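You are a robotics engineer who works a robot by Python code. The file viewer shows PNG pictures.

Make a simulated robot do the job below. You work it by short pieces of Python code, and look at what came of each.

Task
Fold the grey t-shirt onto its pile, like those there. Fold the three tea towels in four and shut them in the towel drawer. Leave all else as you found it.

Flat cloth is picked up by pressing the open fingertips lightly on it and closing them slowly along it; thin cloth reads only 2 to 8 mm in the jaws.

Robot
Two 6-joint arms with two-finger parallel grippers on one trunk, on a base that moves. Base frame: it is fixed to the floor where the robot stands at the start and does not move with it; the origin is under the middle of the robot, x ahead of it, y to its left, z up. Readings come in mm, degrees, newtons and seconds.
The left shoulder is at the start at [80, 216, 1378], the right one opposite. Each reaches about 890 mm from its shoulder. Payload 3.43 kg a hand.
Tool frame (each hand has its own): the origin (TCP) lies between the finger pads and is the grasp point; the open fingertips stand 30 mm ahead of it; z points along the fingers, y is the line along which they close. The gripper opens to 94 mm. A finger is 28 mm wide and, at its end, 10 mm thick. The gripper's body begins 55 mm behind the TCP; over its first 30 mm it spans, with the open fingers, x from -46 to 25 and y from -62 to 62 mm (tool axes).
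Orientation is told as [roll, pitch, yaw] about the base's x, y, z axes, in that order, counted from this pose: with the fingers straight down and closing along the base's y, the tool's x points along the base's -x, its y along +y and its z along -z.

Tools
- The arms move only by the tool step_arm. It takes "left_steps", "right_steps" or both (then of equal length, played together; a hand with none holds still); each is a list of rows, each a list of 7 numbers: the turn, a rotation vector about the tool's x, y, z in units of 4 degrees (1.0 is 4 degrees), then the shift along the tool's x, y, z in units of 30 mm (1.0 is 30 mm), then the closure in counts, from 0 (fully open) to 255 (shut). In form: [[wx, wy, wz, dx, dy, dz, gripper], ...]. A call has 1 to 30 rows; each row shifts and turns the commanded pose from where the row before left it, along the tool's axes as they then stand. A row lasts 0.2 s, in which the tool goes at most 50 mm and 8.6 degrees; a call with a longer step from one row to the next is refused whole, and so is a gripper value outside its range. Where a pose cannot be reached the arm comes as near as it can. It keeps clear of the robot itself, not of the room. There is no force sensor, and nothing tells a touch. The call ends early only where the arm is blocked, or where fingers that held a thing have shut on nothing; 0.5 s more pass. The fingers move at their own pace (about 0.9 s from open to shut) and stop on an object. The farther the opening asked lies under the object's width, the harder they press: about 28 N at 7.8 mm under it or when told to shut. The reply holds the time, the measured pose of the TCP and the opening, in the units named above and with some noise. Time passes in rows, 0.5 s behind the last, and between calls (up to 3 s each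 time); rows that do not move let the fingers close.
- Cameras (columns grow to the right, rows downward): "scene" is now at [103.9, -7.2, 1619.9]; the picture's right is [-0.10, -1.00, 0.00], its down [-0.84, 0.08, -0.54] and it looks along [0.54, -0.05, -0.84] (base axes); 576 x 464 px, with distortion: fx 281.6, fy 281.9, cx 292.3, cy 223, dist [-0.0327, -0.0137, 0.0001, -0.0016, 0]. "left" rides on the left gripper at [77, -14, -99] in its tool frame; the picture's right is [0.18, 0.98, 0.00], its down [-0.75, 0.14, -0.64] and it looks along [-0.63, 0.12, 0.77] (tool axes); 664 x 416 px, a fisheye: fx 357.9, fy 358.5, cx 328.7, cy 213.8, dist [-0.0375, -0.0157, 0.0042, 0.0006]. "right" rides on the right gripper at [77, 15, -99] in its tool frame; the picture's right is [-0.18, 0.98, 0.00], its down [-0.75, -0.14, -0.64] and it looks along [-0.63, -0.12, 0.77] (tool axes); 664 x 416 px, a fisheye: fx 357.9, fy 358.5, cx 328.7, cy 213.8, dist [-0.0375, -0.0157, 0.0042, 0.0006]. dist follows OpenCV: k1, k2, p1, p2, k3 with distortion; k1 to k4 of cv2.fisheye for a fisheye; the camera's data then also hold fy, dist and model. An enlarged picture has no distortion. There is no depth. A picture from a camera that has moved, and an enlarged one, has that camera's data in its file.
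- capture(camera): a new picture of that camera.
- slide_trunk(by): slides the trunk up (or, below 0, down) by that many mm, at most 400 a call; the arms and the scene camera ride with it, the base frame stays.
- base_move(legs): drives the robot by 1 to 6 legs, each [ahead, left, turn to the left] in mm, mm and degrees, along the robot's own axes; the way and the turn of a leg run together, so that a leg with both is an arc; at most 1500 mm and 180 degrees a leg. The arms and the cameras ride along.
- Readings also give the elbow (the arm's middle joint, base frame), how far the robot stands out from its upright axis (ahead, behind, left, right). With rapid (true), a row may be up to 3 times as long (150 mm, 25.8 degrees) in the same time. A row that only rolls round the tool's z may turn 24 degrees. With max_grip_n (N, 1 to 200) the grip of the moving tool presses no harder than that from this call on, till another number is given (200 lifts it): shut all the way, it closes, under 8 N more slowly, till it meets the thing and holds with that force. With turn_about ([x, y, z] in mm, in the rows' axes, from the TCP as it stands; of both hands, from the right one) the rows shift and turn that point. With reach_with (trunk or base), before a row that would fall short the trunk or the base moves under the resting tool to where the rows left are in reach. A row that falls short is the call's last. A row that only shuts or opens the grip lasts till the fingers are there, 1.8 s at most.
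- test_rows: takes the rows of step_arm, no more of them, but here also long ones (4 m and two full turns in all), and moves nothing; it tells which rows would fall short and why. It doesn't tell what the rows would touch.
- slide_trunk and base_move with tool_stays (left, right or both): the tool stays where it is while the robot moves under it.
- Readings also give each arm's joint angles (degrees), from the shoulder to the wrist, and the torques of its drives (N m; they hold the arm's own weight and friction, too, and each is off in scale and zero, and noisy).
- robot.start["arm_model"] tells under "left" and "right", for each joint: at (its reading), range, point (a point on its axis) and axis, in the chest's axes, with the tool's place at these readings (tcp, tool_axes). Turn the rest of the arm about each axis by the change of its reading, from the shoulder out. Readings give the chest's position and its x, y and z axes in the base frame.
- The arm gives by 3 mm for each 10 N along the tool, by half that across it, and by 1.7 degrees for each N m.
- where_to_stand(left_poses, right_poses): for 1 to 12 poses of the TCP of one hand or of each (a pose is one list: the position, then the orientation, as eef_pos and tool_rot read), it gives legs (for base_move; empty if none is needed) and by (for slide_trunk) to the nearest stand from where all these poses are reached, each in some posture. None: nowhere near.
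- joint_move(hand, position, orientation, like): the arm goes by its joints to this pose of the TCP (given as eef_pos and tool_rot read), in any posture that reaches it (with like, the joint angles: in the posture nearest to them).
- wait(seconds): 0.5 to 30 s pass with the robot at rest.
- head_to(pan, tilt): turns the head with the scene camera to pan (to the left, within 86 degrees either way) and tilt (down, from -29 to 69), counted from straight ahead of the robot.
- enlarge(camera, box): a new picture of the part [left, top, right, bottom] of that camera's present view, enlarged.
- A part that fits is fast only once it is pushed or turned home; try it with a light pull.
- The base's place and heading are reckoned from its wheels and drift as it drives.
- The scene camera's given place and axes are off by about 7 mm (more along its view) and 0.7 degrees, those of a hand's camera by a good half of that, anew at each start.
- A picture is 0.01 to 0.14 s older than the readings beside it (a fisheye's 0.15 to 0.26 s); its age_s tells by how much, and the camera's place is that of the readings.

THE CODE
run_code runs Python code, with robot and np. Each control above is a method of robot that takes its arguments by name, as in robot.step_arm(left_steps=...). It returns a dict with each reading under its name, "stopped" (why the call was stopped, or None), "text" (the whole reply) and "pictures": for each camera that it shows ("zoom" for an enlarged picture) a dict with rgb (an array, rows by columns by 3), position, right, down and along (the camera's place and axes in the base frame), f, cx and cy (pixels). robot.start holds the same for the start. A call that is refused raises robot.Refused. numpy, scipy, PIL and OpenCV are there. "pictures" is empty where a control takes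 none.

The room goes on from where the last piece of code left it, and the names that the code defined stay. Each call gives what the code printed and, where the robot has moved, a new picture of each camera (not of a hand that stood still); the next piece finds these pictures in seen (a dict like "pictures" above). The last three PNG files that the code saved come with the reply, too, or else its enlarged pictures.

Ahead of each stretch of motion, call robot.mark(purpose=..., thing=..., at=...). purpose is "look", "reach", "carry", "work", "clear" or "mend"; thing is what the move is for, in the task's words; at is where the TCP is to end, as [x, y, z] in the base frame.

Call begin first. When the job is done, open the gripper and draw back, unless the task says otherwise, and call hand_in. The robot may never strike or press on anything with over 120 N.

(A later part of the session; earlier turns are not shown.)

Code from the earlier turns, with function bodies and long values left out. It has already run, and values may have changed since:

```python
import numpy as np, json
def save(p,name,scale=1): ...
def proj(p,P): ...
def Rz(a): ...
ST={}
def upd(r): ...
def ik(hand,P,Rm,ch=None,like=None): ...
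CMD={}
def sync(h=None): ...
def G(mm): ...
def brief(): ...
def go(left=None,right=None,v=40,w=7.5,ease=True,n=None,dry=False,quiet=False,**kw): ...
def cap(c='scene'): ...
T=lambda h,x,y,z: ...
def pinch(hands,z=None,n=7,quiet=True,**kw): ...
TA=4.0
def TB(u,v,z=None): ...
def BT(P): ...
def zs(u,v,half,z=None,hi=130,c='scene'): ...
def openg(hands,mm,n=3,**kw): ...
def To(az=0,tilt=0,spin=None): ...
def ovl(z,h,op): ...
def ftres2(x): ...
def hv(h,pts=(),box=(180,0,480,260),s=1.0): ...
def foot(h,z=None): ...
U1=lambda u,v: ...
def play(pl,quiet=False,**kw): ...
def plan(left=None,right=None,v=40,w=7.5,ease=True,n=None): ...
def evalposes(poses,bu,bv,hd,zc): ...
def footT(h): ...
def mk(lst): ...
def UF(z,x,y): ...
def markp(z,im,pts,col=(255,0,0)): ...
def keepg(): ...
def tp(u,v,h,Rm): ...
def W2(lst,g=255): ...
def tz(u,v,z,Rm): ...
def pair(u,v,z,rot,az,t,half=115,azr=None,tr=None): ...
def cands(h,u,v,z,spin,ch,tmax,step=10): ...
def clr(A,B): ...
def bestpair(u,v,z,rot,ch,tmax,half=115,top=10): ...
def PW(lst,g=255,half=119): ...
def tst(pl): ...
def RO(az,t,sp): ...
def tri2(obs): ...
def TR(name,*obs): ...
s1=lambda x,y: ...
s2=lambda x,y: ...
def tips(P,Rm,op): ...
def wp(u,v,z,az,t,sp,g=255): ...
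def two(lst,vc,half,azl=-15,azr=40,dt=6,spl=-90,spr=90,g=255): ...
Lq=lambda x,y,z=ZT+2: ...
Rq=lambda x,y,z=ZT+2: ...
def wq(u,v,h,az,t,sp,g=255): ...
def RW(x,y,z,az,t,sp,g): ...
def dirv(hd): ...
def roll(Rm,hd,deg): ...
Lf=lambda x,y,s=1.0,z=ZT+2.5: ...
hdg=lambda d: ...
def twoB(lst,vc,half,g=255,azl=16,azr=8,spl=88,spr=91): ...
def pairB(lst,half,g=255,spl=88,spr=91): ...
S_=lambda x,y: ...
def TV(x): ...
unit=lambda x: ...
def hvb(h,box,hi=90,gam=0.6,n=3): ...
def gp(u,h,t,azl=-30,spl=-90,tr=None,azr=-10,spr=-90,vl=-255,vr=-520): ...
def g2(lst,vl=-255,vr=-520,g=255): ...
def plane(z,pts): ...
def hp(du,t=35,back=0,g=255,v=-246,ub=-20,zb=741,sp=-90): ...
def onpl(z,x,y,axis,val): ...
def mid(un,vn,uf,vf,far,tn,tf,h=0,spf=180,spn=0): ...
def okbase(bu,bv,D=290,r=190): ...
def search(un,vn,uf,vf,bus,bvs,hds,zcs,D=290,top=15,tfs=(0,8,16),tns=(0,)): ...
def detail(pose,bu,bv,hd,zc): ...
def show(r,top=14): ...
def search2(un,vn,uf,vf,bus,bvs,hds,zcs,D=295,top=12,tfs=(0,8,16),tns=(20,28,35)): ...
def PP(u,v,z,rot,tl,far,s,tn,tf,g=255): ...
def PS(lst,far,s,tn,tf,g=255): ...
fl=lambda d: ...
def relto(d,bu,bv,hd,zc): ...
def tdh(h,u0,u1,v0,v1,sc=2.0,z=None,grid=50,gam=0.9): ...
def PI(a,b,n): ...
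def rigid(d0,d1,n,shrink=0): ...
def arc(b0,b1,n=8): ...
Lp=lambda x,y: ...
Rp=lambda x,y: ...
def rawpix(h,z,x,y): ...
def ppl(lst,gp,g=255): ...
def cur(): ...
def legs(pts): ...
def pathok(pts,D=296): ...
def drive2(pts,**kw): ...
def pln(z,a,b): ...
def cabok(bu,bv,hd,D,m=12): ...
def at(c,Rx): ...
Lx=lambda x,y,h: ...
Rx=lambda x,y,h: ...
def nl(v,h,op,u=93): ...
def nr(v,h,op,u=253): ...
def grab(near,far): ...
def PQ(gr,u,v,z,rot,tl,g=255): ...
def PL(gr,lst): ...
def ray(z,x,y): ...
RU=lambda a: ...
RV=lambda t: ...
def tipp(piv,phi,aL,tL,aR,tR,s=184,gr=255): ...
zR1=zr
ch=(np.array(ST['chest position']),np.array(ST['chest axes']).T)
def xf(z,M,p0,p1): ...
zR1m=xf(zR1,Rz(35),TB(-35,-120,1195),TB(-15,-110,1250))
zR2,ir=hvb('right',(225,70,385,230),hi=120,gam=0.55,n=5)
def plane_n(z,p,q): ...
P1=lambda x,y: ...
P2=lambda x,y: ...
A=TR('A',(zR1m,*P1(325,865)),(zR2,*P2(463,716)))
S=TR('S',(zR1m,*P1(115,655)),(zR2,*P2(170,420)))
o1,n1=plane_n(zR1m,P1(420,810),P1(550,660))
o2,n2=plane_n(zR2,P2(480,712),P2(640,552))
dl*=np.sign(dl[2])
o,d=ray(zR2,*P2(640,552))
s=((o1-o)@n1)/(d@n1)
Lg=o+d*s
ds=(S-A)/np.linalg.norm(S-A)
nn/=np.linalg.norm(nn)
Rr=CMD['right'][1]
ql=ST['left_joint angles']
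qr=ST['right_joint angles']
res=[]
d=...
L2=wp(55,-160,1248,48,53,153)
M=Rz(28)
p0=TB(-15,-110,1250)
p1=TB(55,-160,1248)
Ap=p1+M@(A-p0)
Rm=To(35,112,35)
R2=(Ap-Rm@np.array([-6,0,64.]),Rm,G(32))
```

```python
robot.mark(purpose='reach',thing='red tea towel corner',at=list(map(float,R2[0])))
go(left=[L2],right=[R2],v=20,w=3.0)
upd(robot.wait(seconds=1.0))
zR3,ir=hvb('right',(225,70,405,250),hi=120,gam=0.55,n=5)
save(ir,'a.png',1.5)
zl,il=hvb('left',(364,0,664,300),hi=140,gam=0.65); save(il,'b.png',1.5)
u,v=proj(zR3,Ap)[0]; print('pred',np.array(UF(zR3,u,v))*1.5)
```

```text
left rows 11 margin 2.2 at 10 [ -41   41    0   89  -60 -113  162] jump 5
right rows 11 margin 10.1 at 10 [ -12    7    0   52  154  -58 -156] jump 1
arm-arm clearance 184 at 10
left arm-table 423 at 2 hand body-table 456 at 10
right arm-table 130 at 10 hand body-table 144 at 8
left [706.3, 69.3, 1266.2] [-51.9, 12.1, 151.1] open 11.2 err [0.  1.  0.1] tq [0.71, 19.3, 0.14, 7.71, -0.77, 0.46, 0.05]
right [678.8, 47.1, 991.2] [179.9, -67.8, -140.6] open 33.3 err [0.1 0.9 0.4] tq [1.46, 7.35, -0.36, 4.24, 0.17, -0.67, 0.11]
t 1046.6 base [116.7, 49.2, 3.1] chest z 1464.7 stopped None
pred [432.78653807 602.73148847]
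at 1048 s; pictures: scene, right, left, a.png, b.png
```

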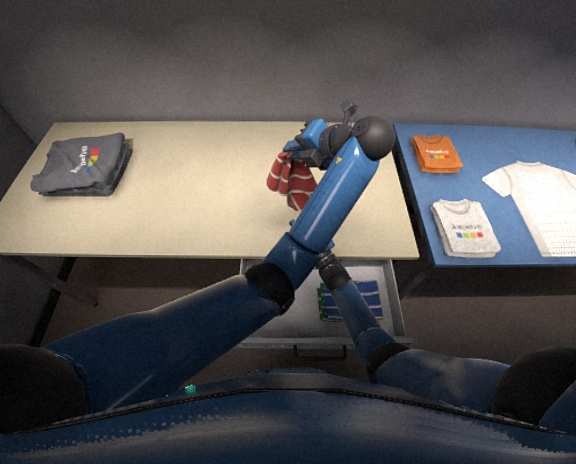

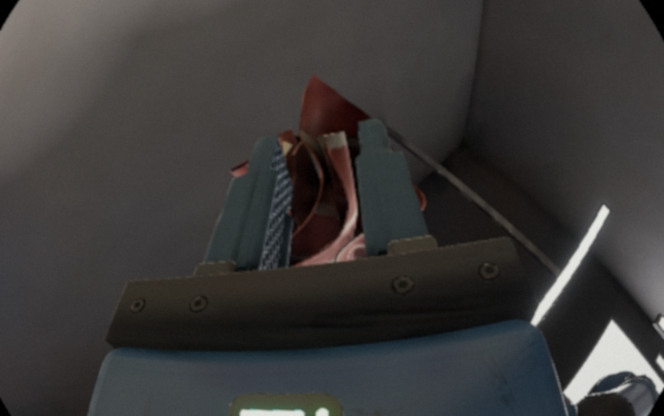

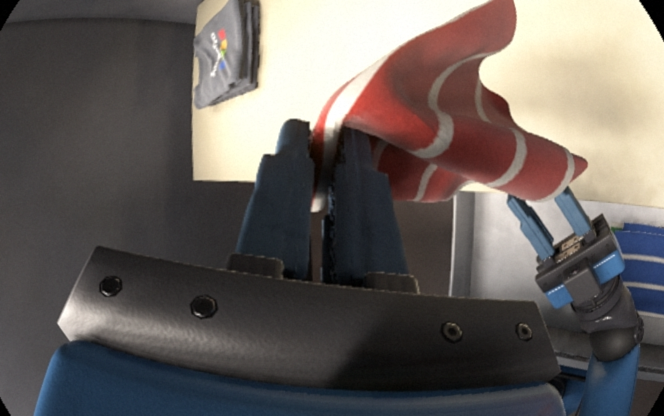

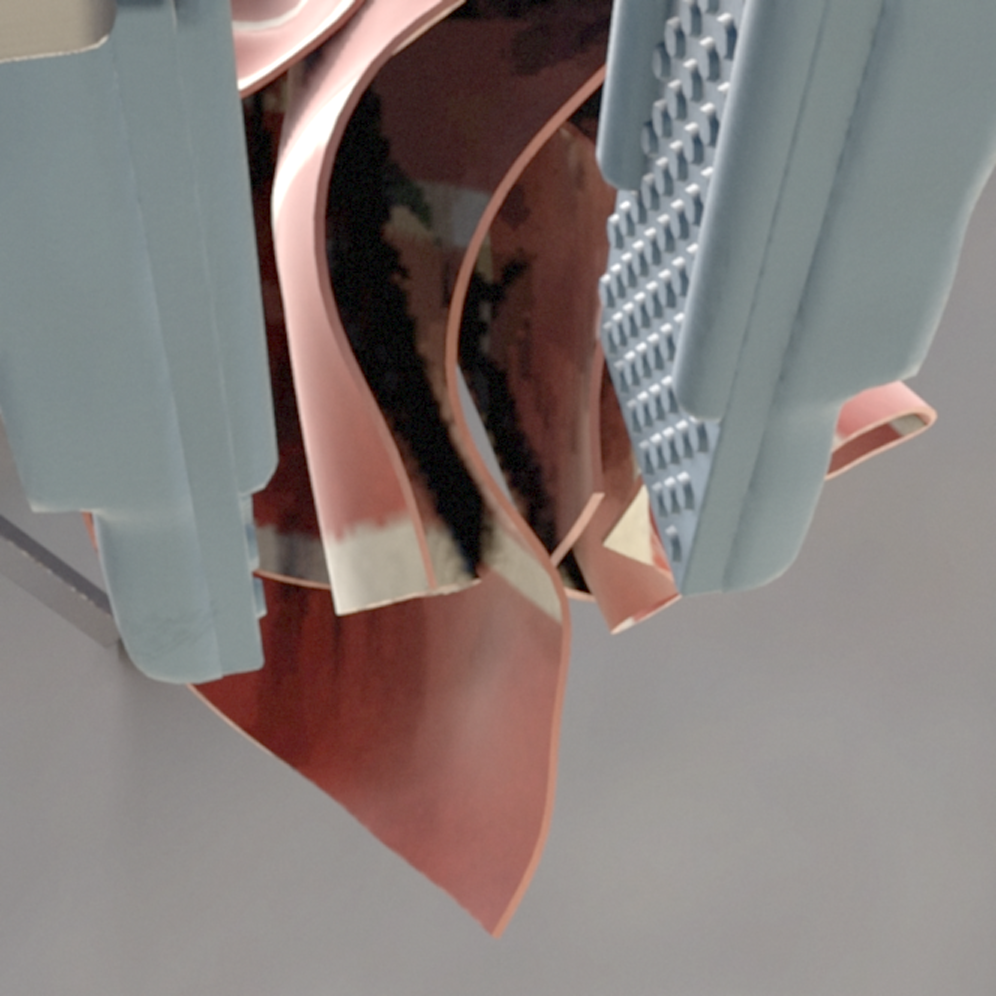

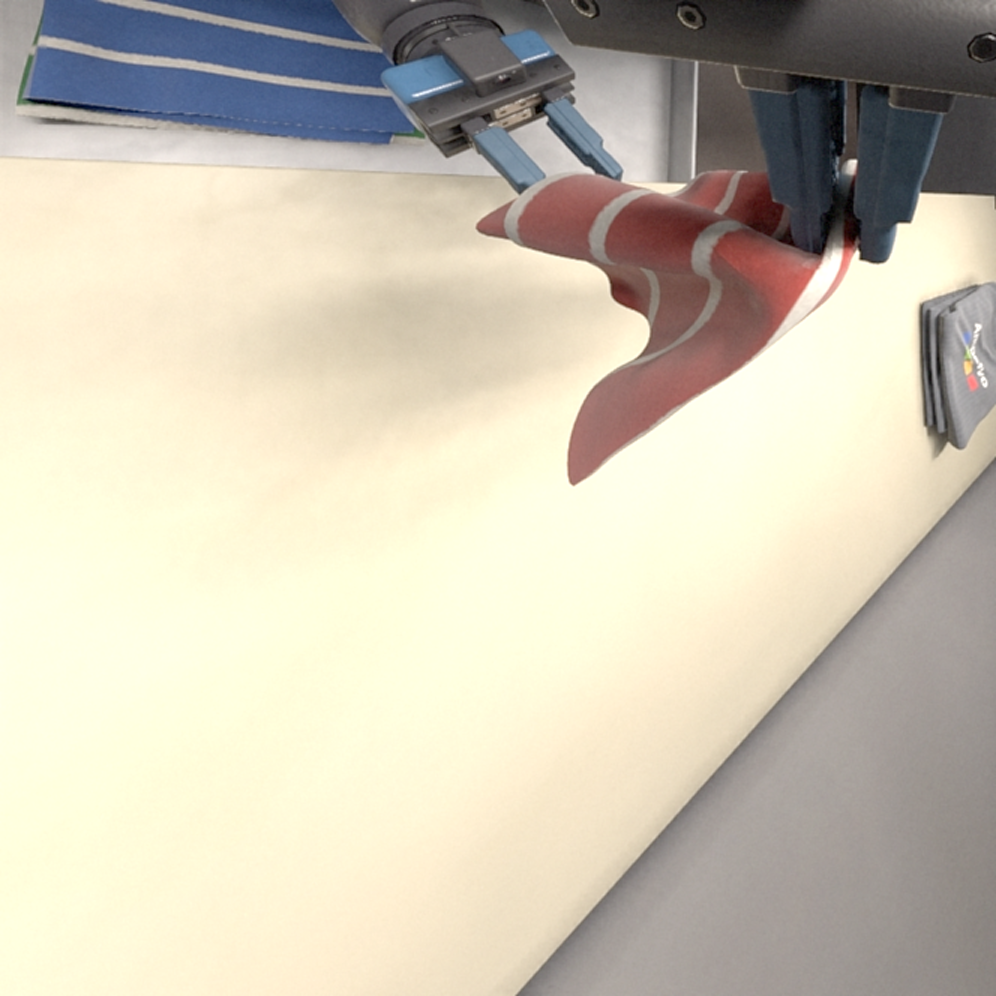

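```python
zR1n=xf(zR1m,M,p0,p1); zR2n=xf(zR2,M,p0,p1)
P3=lambda x,y:UF(zR3,x/1.5,y/1.5)
tool=lambda X,h='right':(CMD[h][1].T@(X-CMD[h][0])).round(1)
A=TR('A',(zR1n,*P1(325,865)),(zR2n,*P2(463,716)),(zR3,*P3(435,592))); print(tool(A))
A_=TR('A',(zR2n,*P2(463,716)),(zR3,*P3(435,592))); print(tool(A_))
S=TR('S',(zR1n,*P1(115,655)),(zR2n,*P2(170,420)),(zR3,*P3(330,150))); print(tool(S))
Dn=TR('D',(zR1n,*P1(803,817)),(zR2n,*P2(843,850)),(zR3,*P3(497,937))); print(tool(Dn))
Ds=TR('Dstripe',(zR1n,*P1(550,660)),(zR3,*P3(565,620))); print(tool(Ds))
o,d=ray(zR3,*P3(338,612)); print('crease',tool(o+d*np.linalg.norm(A-o)))
# hem of the other wall: intersect with view 1 hem curve
hem1=[(92,255),(130,360),(180,445),(240,515),(320,575),(398,610),(500,637)]
hem3=np.array([(605,70),(540,140),(490,215),(460,290),(450,360),(465,430),(500,495),(545,555),(567,600)],float)
for x,y in hem1:
    o,d=ray(zR1n,*P1(x,y)); best=None
    for s in np.arange(240,360,1.):
        X=o+d*s; u,v=proj(zR3,X)[0]; q=np.array(UF(zR3,u,v))*1.5
        e=min(np.linalg.norm(q-(a+(b-a)*t)) for a,b in zip(hem3[:-1],hem3[1:]) for t in np.linspace(0,1,8))
        if best is None or e<best[0]: best=(e,X)
    print((x,y),round(best[0]),tool(best[1]))
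```

```text
A [  57. -166. 1020.] [0.8 1.5 0.7]
[-6.3 -0.2 63.8]
A [  56. -166. 1019.] [1.1 1.1]
[-5.3 -0.2 62.7]
S [  25. -184. 1049.] [3.2 3.5 0.8]
[-46.8   2.5  40.6]
D [ 113. -132. 1032.] [0.6 0.6 0.1]
[  7.2  -5.6 129.1]
Dstripe [  92. -164. 1047.] [0.1 0.1]
[-19.4 -19.2 101.6]
crease [-6.9  9.5 64.2]
(92, 255) 159 [-88.1 -46.8  53.3]
(130, 360) 58 [-74.7 -37.4  54.7]
(180, 445) 3 [-64.  -28.2  58.4]
(240, 515) 4 [-56.  -17.8  64. ]
(320, 575) 2 [-46.7 -10.6  73.2]
(398, 610) 4 [-37.8 -10.1  83.1]
(500, 637) 3 [-25.1 -18.4  95.9]
at 1048 s; pictures: none, as the robot has not moved
```

```python
p,Rm,g=CMD['right']
Pg=p+Rm@np.array([-11,6,50.])
robot.mark(purpose='reach',thing='red tea towel corner',at=list(map(float,Pg)))
go(right=[(Pg,Rm,G(32))],v=14,quiet=True)
z1,i1=hvb('right',(225,90,425,290),hi=120,gam=0.55,n=3)
pinch(['right'],n=5)
z2,i2=hvb('right',(225,90,425,290),hi=120,gam=0.55,n=3)
save(np.hstack([i1,i2]),'a.png')
```

```text
pinch [('right', 2.0, [707.9, 78.3, 1020.1])]
at 1053 s; pictures: scene, right, a.png
```

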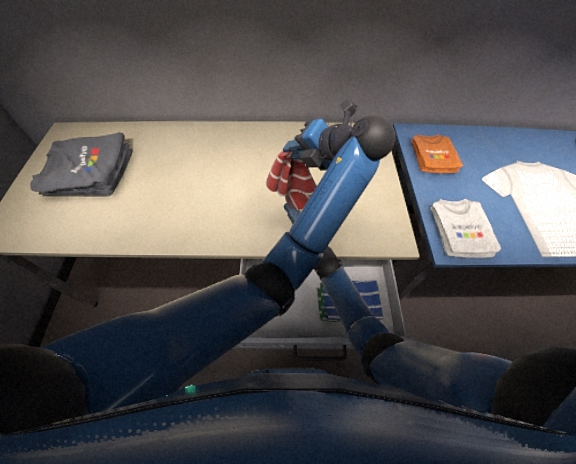

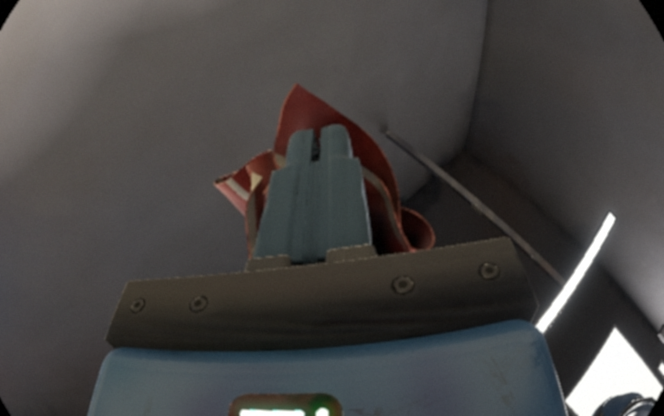

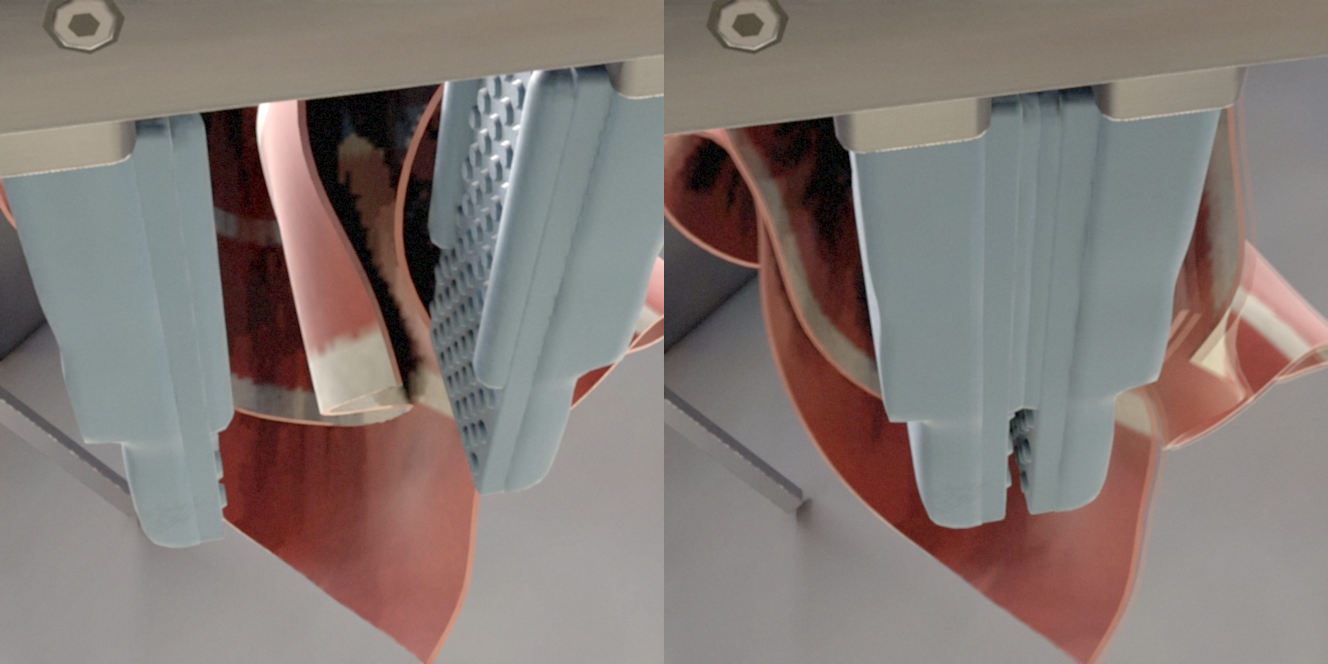

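```python
Ls=[wp(50,-110,1215,20,52,125),wp(30,-60,1140,-10,52,95)]
Rs=[wp(35,-215,1075,62,92,70),wp(-10,-245,1175,50,66,90)]
go(left=Ls,right=Rs,dry=True,v=28,w=6)
```

```text
left rows 15 margin 3.2 at 0 [ -41   39    0   91  -59 -112  160] jump 5
right rows 15 margin 14.2 at 0 [ -14    9    0   57  150  -51 -152] jump 14
arm-arm clearance 117 at 14
left arm-table 416 at 6 hand body-table 430 at 14
right arm-table 132 at 0 hand body-table 91 at 0
at 1053 s; pictures: none, as the robot has not moved
```

```python
robot.mark(purpose='carry',thing='red tea towel',at=list(map(float,Rs[-1][0])))
go(left=Ls,right=Rs,v=28,w=6,quiet=True); brief()
zr,ir=hvb('right',(150,0,520,300),hi=140,gam=0.65)
zl,il=hvb('left',(294,0,664,300),hi=140,gam=0.65)
save(np.hstack([il,ir]),'a.png')
zB,ib=zs(0,-170,70,z=1120,hi=150); save(ib,'b.png',1.7)
```

```text
left [665.5, 187.8, 1158.8] [-51.2, 12.2, 93.4] open 11.2 err [-0.1  0.1  0.3] tq [0.85, 9.69, 0.03, 7.96, -0.05, 0.79, 0.09]
right [646.0, -23.7, 1187.2] [-55.2, -44.5, 117.8] open 2.0 err [-0.   0.6 -0. ] tq [0.71, 7.36, -0.62, 3.88, 0.55, 0.61, -0.05]
t 1056.7 base [116.7, 49.2, 3.1] chest z 1464.7 stopped None
at 1058 s; pictures: scene, right, left, a.png, b.png
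```

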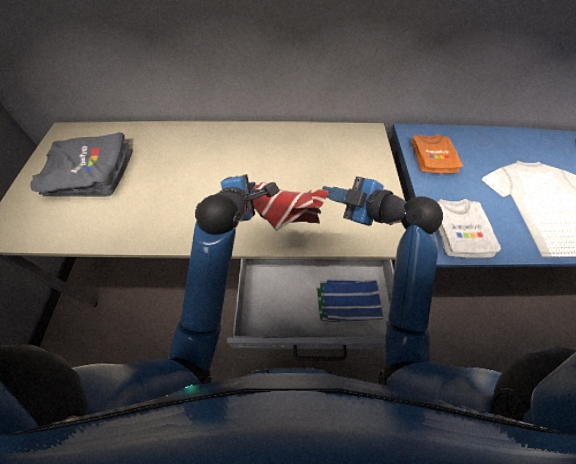

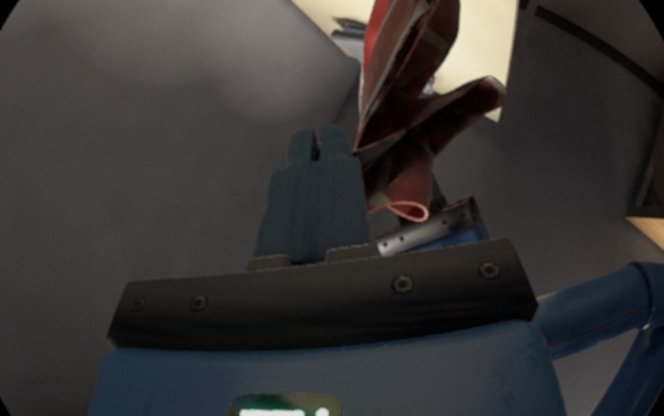

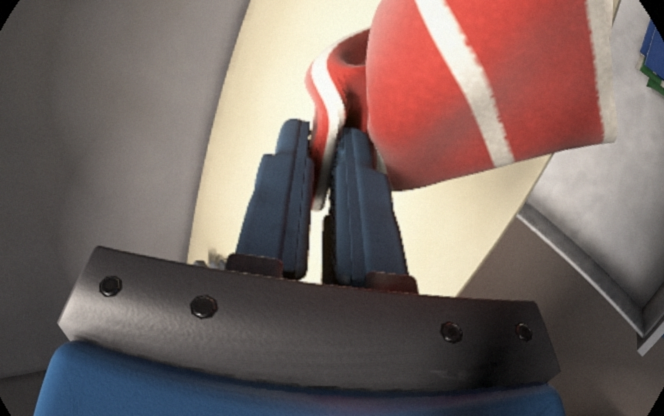

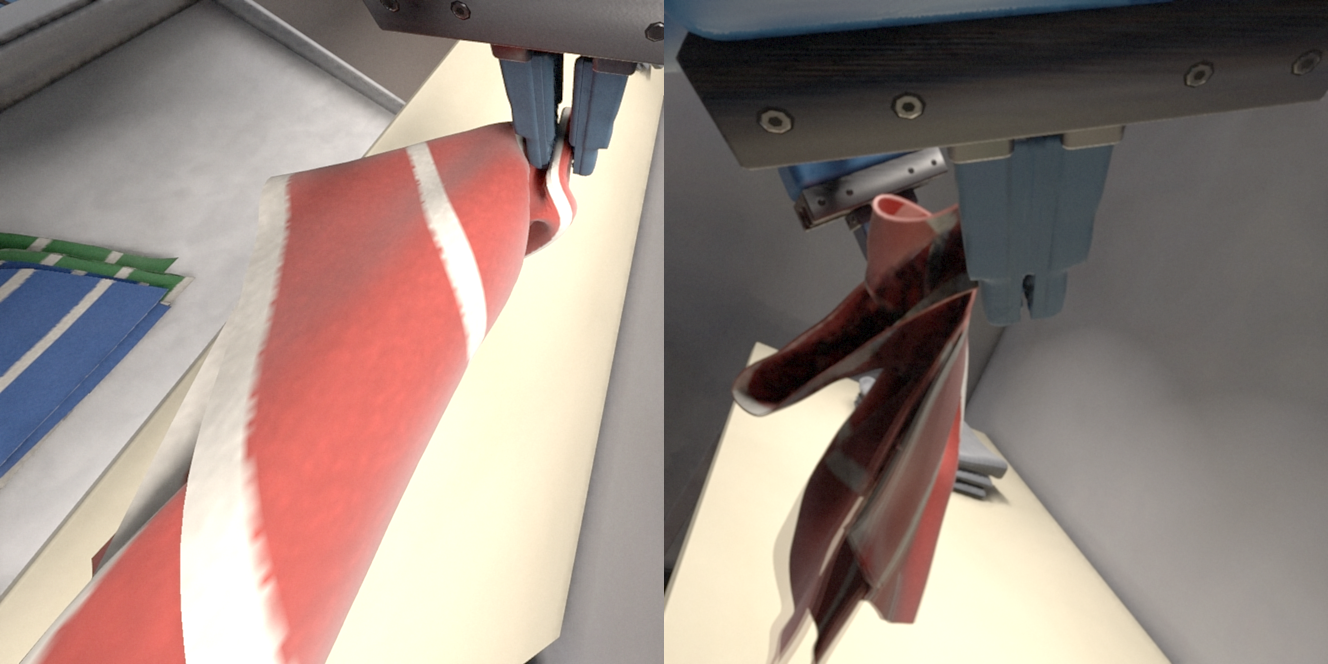

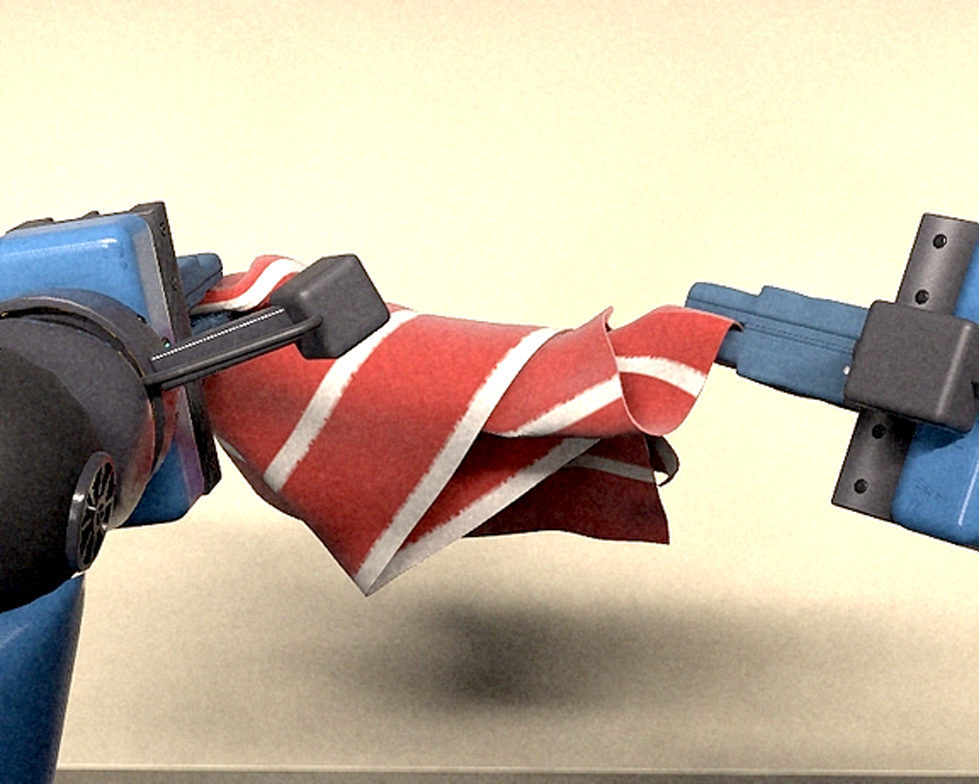

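```python
robot.mark(purpose='clear',thing='red tea towel',at=list(map(float,wp(10,10,1135,-20,52,90)[0])))
p,Rm,g=CMD['left']
go(left=[wp(28,-62,1120,-10,52,95,255)],right=[wp(-12,-232,1200,42,60,90)],v=25,quiet=True)
openg(['left'],40,n=4)
Ls=[wp(10,0,1120,-25,55,90,G(40))]; Rs=[wp(-45,-190,1205,30,52,90)]
go(left=Ls,right=Rs,v=25,w=5)
upd(robot.slide_trunk(by=40)); sync(); brief()
zB,ib=zs(-20,-150,80,z=1000,hi=150); save(ib,'b.png',1.7)
```

```text
left rows 5 margin 19.0 at 3 [  3  -2   0 128  22 -75  92] jump 8
right rows 5 margin 6.8 at 4 [-19   6   0 140   9 -94 -66] jump 7
arm-arm clearance 96 at 0
left arm-table 423 at 4 hand body-table 408 at 0
right arm-table 444 at 0 hand body-table 999 at None
left [641.8, 252.2, 1137.2] [-52.2, 20.4, 84.2] open 40.3 err [-0.2 -0.3 -0. ] tq [0.45, 8.38, 0.19, 8.33, 0.39, 0.77, 0.14]
right [603.6, 37.9, 1223.8] [-48.0, -23.3, 104.6] open 2.0 err [-0.2  0.8  0.3] tq [0.98, 7.49, -0.77, 3.45, 0.09, 0.72, -0.05]
t 1062.8 base [116.7, 49.2, 3.1] chest z 1464.7 stopped None
left [641.9, 252.4, 1176.7] [-52.2, 20.4, 84.3] open 40.3 err [0. 0. 0.] tq [0.98, 8.3, 0.1, 8.7, 0.47, 0.66, 0.14]
right [604.4, 38.2, 1263.5] [-47.9, -23.4, 104.6] open 2.0 err [0. 0. 0.] tq [1.17, 7.49, -0.55, 3.98, 0.07, 0.69, 0.01]
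t 1064.2 base [116.7, 49.2, 3.1] chest z 1504.8 stopped None
at 1065 s; pictures: scene, right, left, b.png
```

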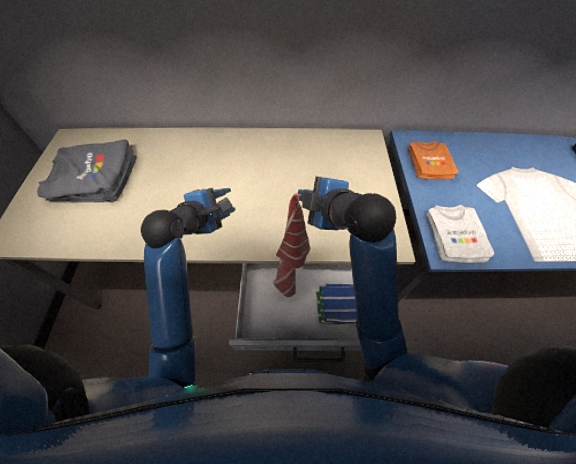

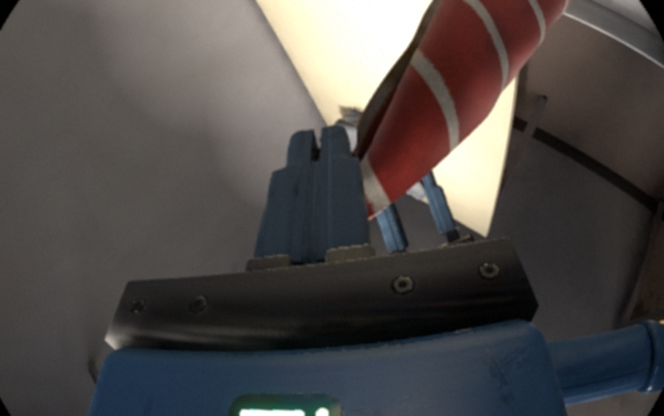

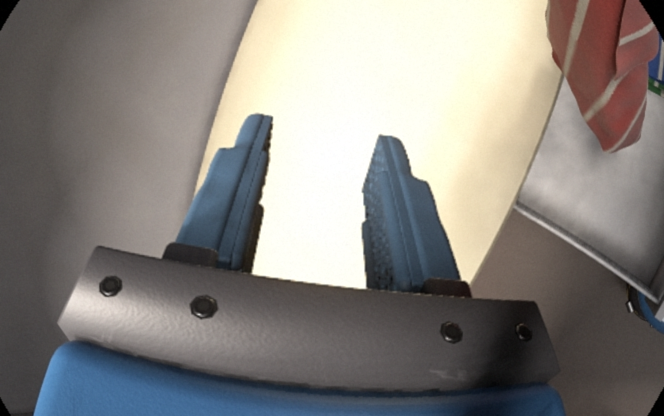

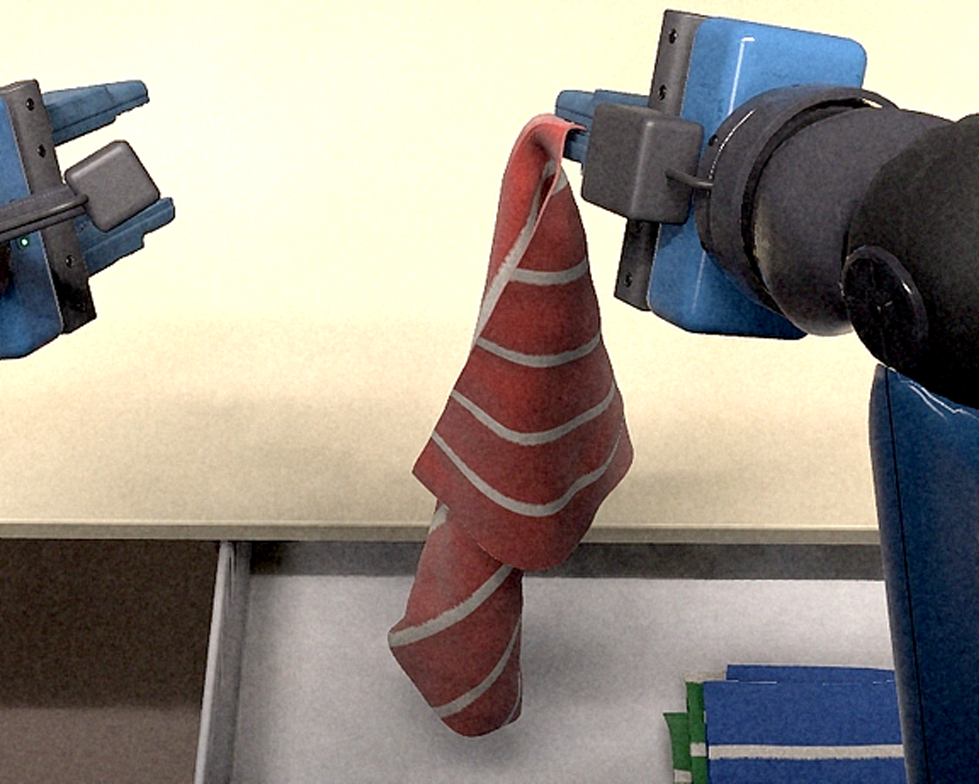

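```python
zB,ib=zs(-40,-160,55,z=1020,hi=150); save(ib,'b.png',1.7)
zl,il=hvb('left',(464,0,664,200),hi=140,gam=0.65)
zr,ir=hvb('right',(320,0,620,300),hi=140,gam=0.65)
save(np.hstack([il,ir]),'a.png')
```

```text
at 1067 s; pictures: b.png, a.png
```

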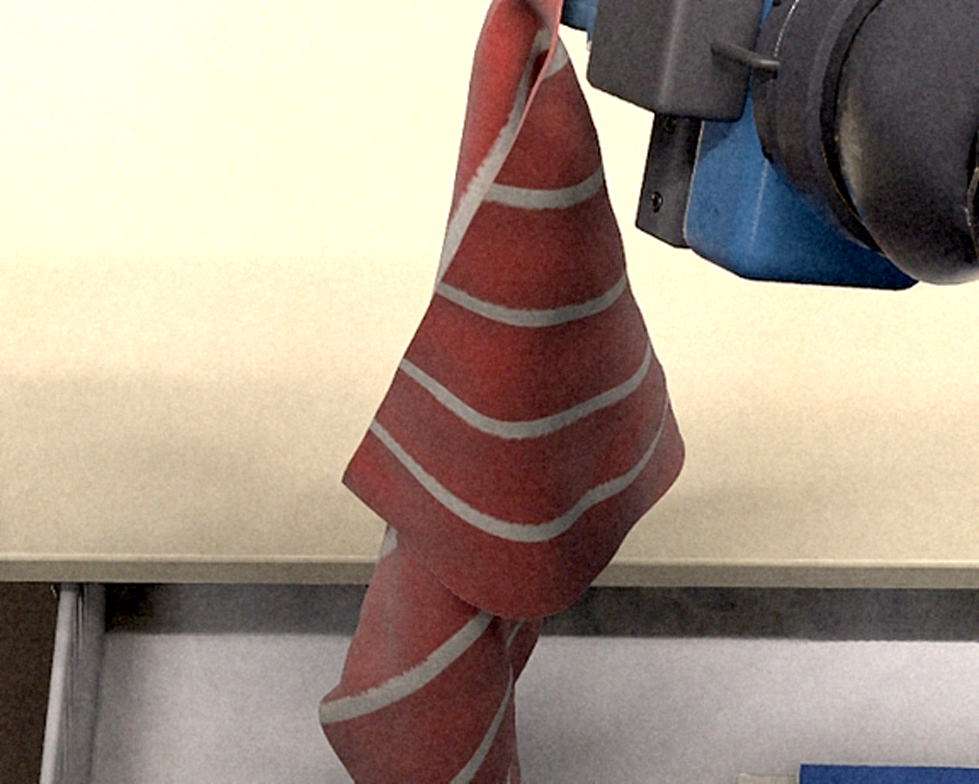

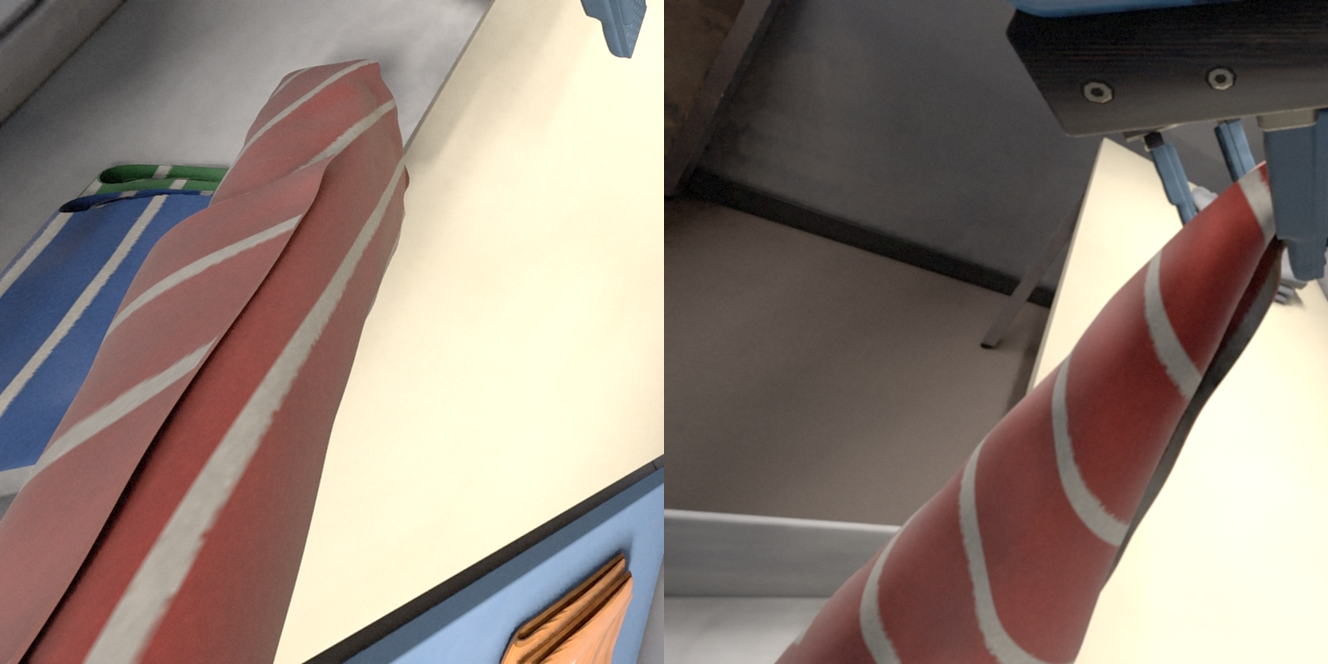

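```python
B_=lambda x,y:(zB,x/1.7,y/1.7)
D=TR('D',B_(343,482),Lp(327,160))
H1=TR('hem1',B_(372,422),Lp(303,217))
H2=TR('hem2',B_(402,362),Lp(212,345))
print(np.linalg.norm(D-H1),np.linalg.norm(H1-H2),np.linalg.norm(D-T('right',0,0,14)))
def curve3(zA,ptsA,zC,ptsC,kA=1,flipA=False,offC=0):
    out=[]
    C=np.array(ptsC,float)
    for x,y in ptsA:
        o,d=ray(zA,*(UF(zA,x/kA,y/kA) if flipA else (x/kA,y/kA))); best=None
        ss=np.arange(150,1200,1.); X=o+d*ss[:,None]; q=proj(zC,X); H,W=zC['rgb'].shape[:2]; q=np.stack([W-1-q[:,0]+offC,H-1-q[:,1]],1)
        dense=np.vstack([a+(b-a)*np.linspace(0,1,30)[:,None] for a,b in zip(C[:-1],C[1:])])
        e=np.linalg.norm(q[:,None]-dense[None],axis=2).min(1); i=e.argmin(); out.append(X[i]); print((x,y),BT(X[i]).round(),round(e[i],1))
    return out
print('stripe 6'); s6=curve3(zB,[(400,452),(440,497),(480,525),(525,535)],zl,[(303,217),(260,238),(210,260),(160,290),(130,310),(110,330)],1.7)
print('long edge'); le=curve3(zB,[(365,502),(390,527),(440,580),(480,608)],zl,[(327,160),(290,174),(255,190),(210,208),(170,230),(150,250)],1.7)
zl2,il=hvb('left',(530,110,610,190),hi=140,gam=0.65); save(il,'a.png',1.5)
```

```text
D [ -72. -113. 1022.] [1.5 1.5]
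hem1 [ -70. -123. 1057.] [0.4 0.4]
hem2 [ -76. -133. 1104.] [0.1 0.1]
36.560288626598194 49.103819943287895 247.91305628808126
stripe 6
(400, 452) [ -94. -132. 1082.] 0.4
(440, 497) [ -90. -143. 1043.] 7.0
(480, 525) [ -90. -156. 1022.] 4.6
(525, 535) [ -65. -171.  963.] 0.1
long edge
(365, 502) [ -97. -121. 1055.] 2.3
(390, 527) [ -98. -128. 1039.] 3.0
(440, 580) [-101. -143. 1006.] 5.6
(480, 608) [-101. -155.  982.] 0.7
at 1067 s; pictures: a.png
```

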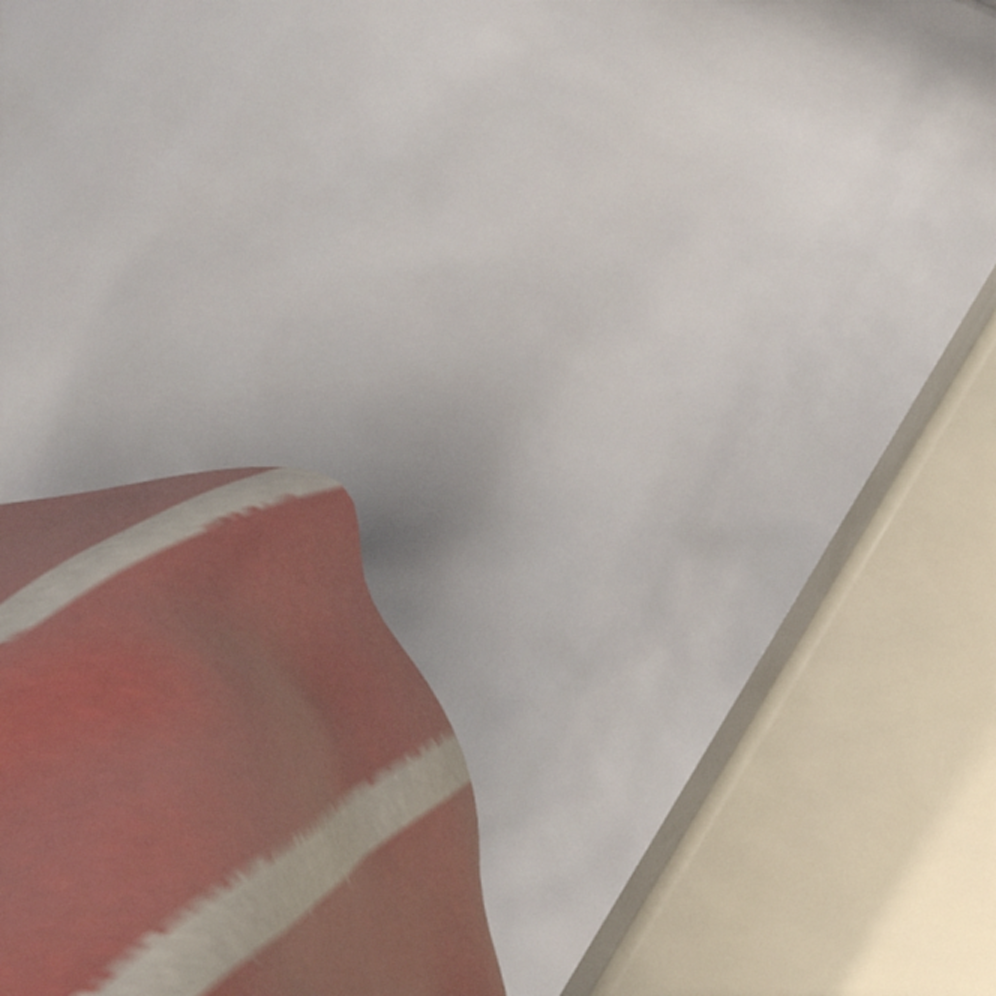

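```python
s_=(D-H2)/np.linalg.norm(D-H2)
def ldir(z,p,q,s):
    o,n=plane_n(z,p,q); l=np.cross(n,s); l/=np.linalg.norm(l)
    if (Rz(-TA)@l)[1]>0: l=-l
    l=Rz(-TA)@l; return l.round(2),round(np.degrees(np.arctan2(l[1],l[0])))
print(Rz(-TA)@s_)
print('scene edge',ldir(zB,B_(343,482)[1:],B_(390,527)[1:],s_))
print('scene stripe',ldir(zB,B_(372,422)[1:],B_(420,475)[1:],s_))
print('scene stripe5',ldir(zB,B_(402,362)[1:],B_(450,405)[1:],s_))
print('left edge',ldir(zl,Lp(327,160)[1:],Lp(255,190)[1:],s_))
print('left stripe',ldir(zl,Lp(303,217)[1:],Lp(210,260)[1:],s_))
print('left stripe5',ldir(zl,Lp(212,345)[1:],Lp(120,408)[1:],s_))
zl2,il=hvb('left',(515,100,605,190),hi=140,gam=0.65)
x,y=proj(cap('left'),D)[0]; zl2,il=hvb('left',(x-45,y-55,x+45,y+35),hi=140,gam=0.65); save(il,'a.png',1.5)
ch=(np.array(ST['chest position']),np.array(ST['chest axes']).T)
ql=ST['left_joint angles']; qr=ST['right_joint angles']
for d in (20,35,50,65):
    Rm=To(30+d,52,90+d); q,m=ik('right',tz(-45,-190,1245,Rm),Rm,ch,like=qr); print('R',d,np.round(q).astype(int),round(m))
for az in(-70,-85,-100,-115):
  for t in (65,80):
    Rm=To(az,t,az+180); q,m=ik('left',tz(-85,-140,1022,Rm),Rm,ch,like=ql); print('L',az,t,np.round(q).astype(int),round(m))
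```

```text
[ 0.04645214  0.24494084 -0.96842459]
scene edge (array([-0.67, -0.72, -0.21]), -133)
scene stripe (array([-0.72, -0.66, -0.2 ]), -138)
scene stripe5 (array([-0.65, -0.73, -0.22]), -131)
left edge (array([-0.69, -0.69, -0.21]), -135)
left stripe (array([-0.7 , -0.69, -0.21]), -135)
left stripe5 (array([-0.53, -0.81, -0.23]), -123)
R 20 [ -8   9   0 135  33 -99 -84] 12
R 35 [  -3   14    0  128   46 -105  -95] 10
R 50 [  -1   20    0  119   57 -112 -105] 3
R 65 [  -1   26    0  109   64 -119 -114] -4
L -70 65 [  1  -8   0 101  63 -74 102] 41
L -70 80 [  4  -7   0  90  82 -73  85] 42
L -85 65 [  3   1   0  92  65 -89  94] 26
L -85 80 [  6   2   0  79  80 -89  82] 26
L -100 65 [   2   10    0   81   65 -101   86] 14
L -100 80 [   5   13    0   66   77 -102   76] 13
L -115 65 [   0   19    0   68   62 -110   76] 5
L -115 80 [   2   25    0   48   72 -112   67] 3
at 1067 s; pictures: a.png
```

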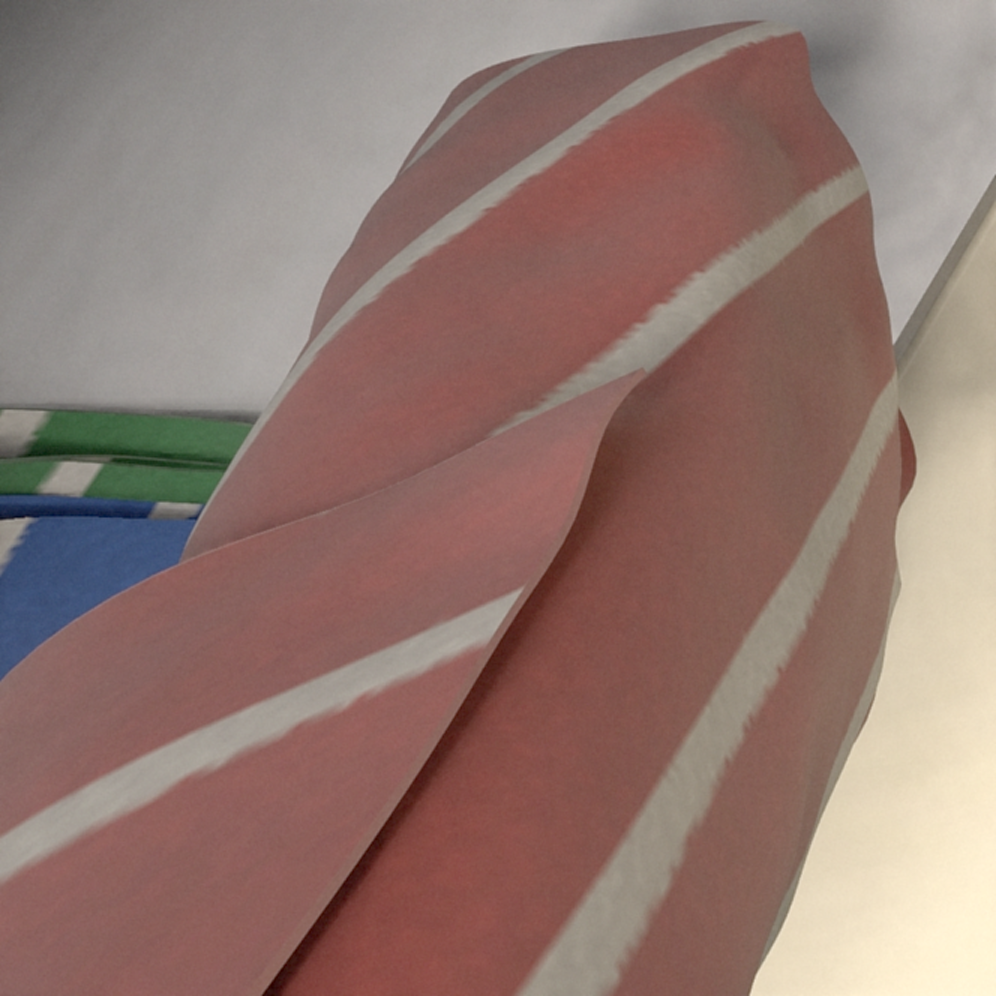

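```python
pr0=TB(-45,-190,1245); M=Rz(38)
Dp=pr0+M@(D-pr0); print(BT(Dp))
R3=wp(-45,-190,1245,68,52,128)
Rm=To(-93,80,87)
L3=(Dp-Rm@np.array([0,0,85.]),Rm,G(30))
print(BT(L3[0]))
go(left=[L3],right=[R3],v=25,w=5,dry=True)
```

```text
[-114.16140323 -145.78090058 1021.76745797]
[-109.78043052  -62.18696139 1036.52755307]
left rows 17 margin 11.1 at 16 [  13    4    0   79   78 -104   80] jump 5
right rows 17 margin 7.1 at 0 [-19   6   0 140  11 -94 -67] jump 3
arm-arm clearance 136 at 0
left arm-table 234 at 16 hand body-table 999 at None
right arm-table 444 at 16 hand body-table 999 at None
at 1067 s; pictures: none, as the robot has not moved
```

```python
robot.mark(purpose='reach',thing='red tea towel second corner',at=list(map(float,L3[0])))
go(left=[L3],right=[R3],v=25,w=5,quiet=True)
upd(robot.wait(seconds=1.5)); brief()
zl,il=hvb('left',(225,20,425,220),hi=140,gam=0.65); save(il,'a.png',1.5)
zB,ib=zs(-100,-150,45,z=1040,hi=150); save(ib,'b.png',1.7)
```

```text
left [550.5, 174.0, 1037.1] [-1.9, 80.0, 88.7] open 31.1 err [0.7 0.7 0.6] tq [0.85, 9.5, 0.15, 7.76, 1.23, -0.35, 0.07]
right [615.8, 28.0, 1264.0] [-47.6, -23.0, 142.1] open 2.0 err [-0.3  0.2  0.5] tq [1.05, 9.29, -0.43, 3.64, 0.36, 0.59, 0.01]
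t 1072.8 base [116.7, 49.2, 3.1] chest z 1504.8 stopped None
at 1073 s; pictures: scene, right, left, a.png, b.png
```

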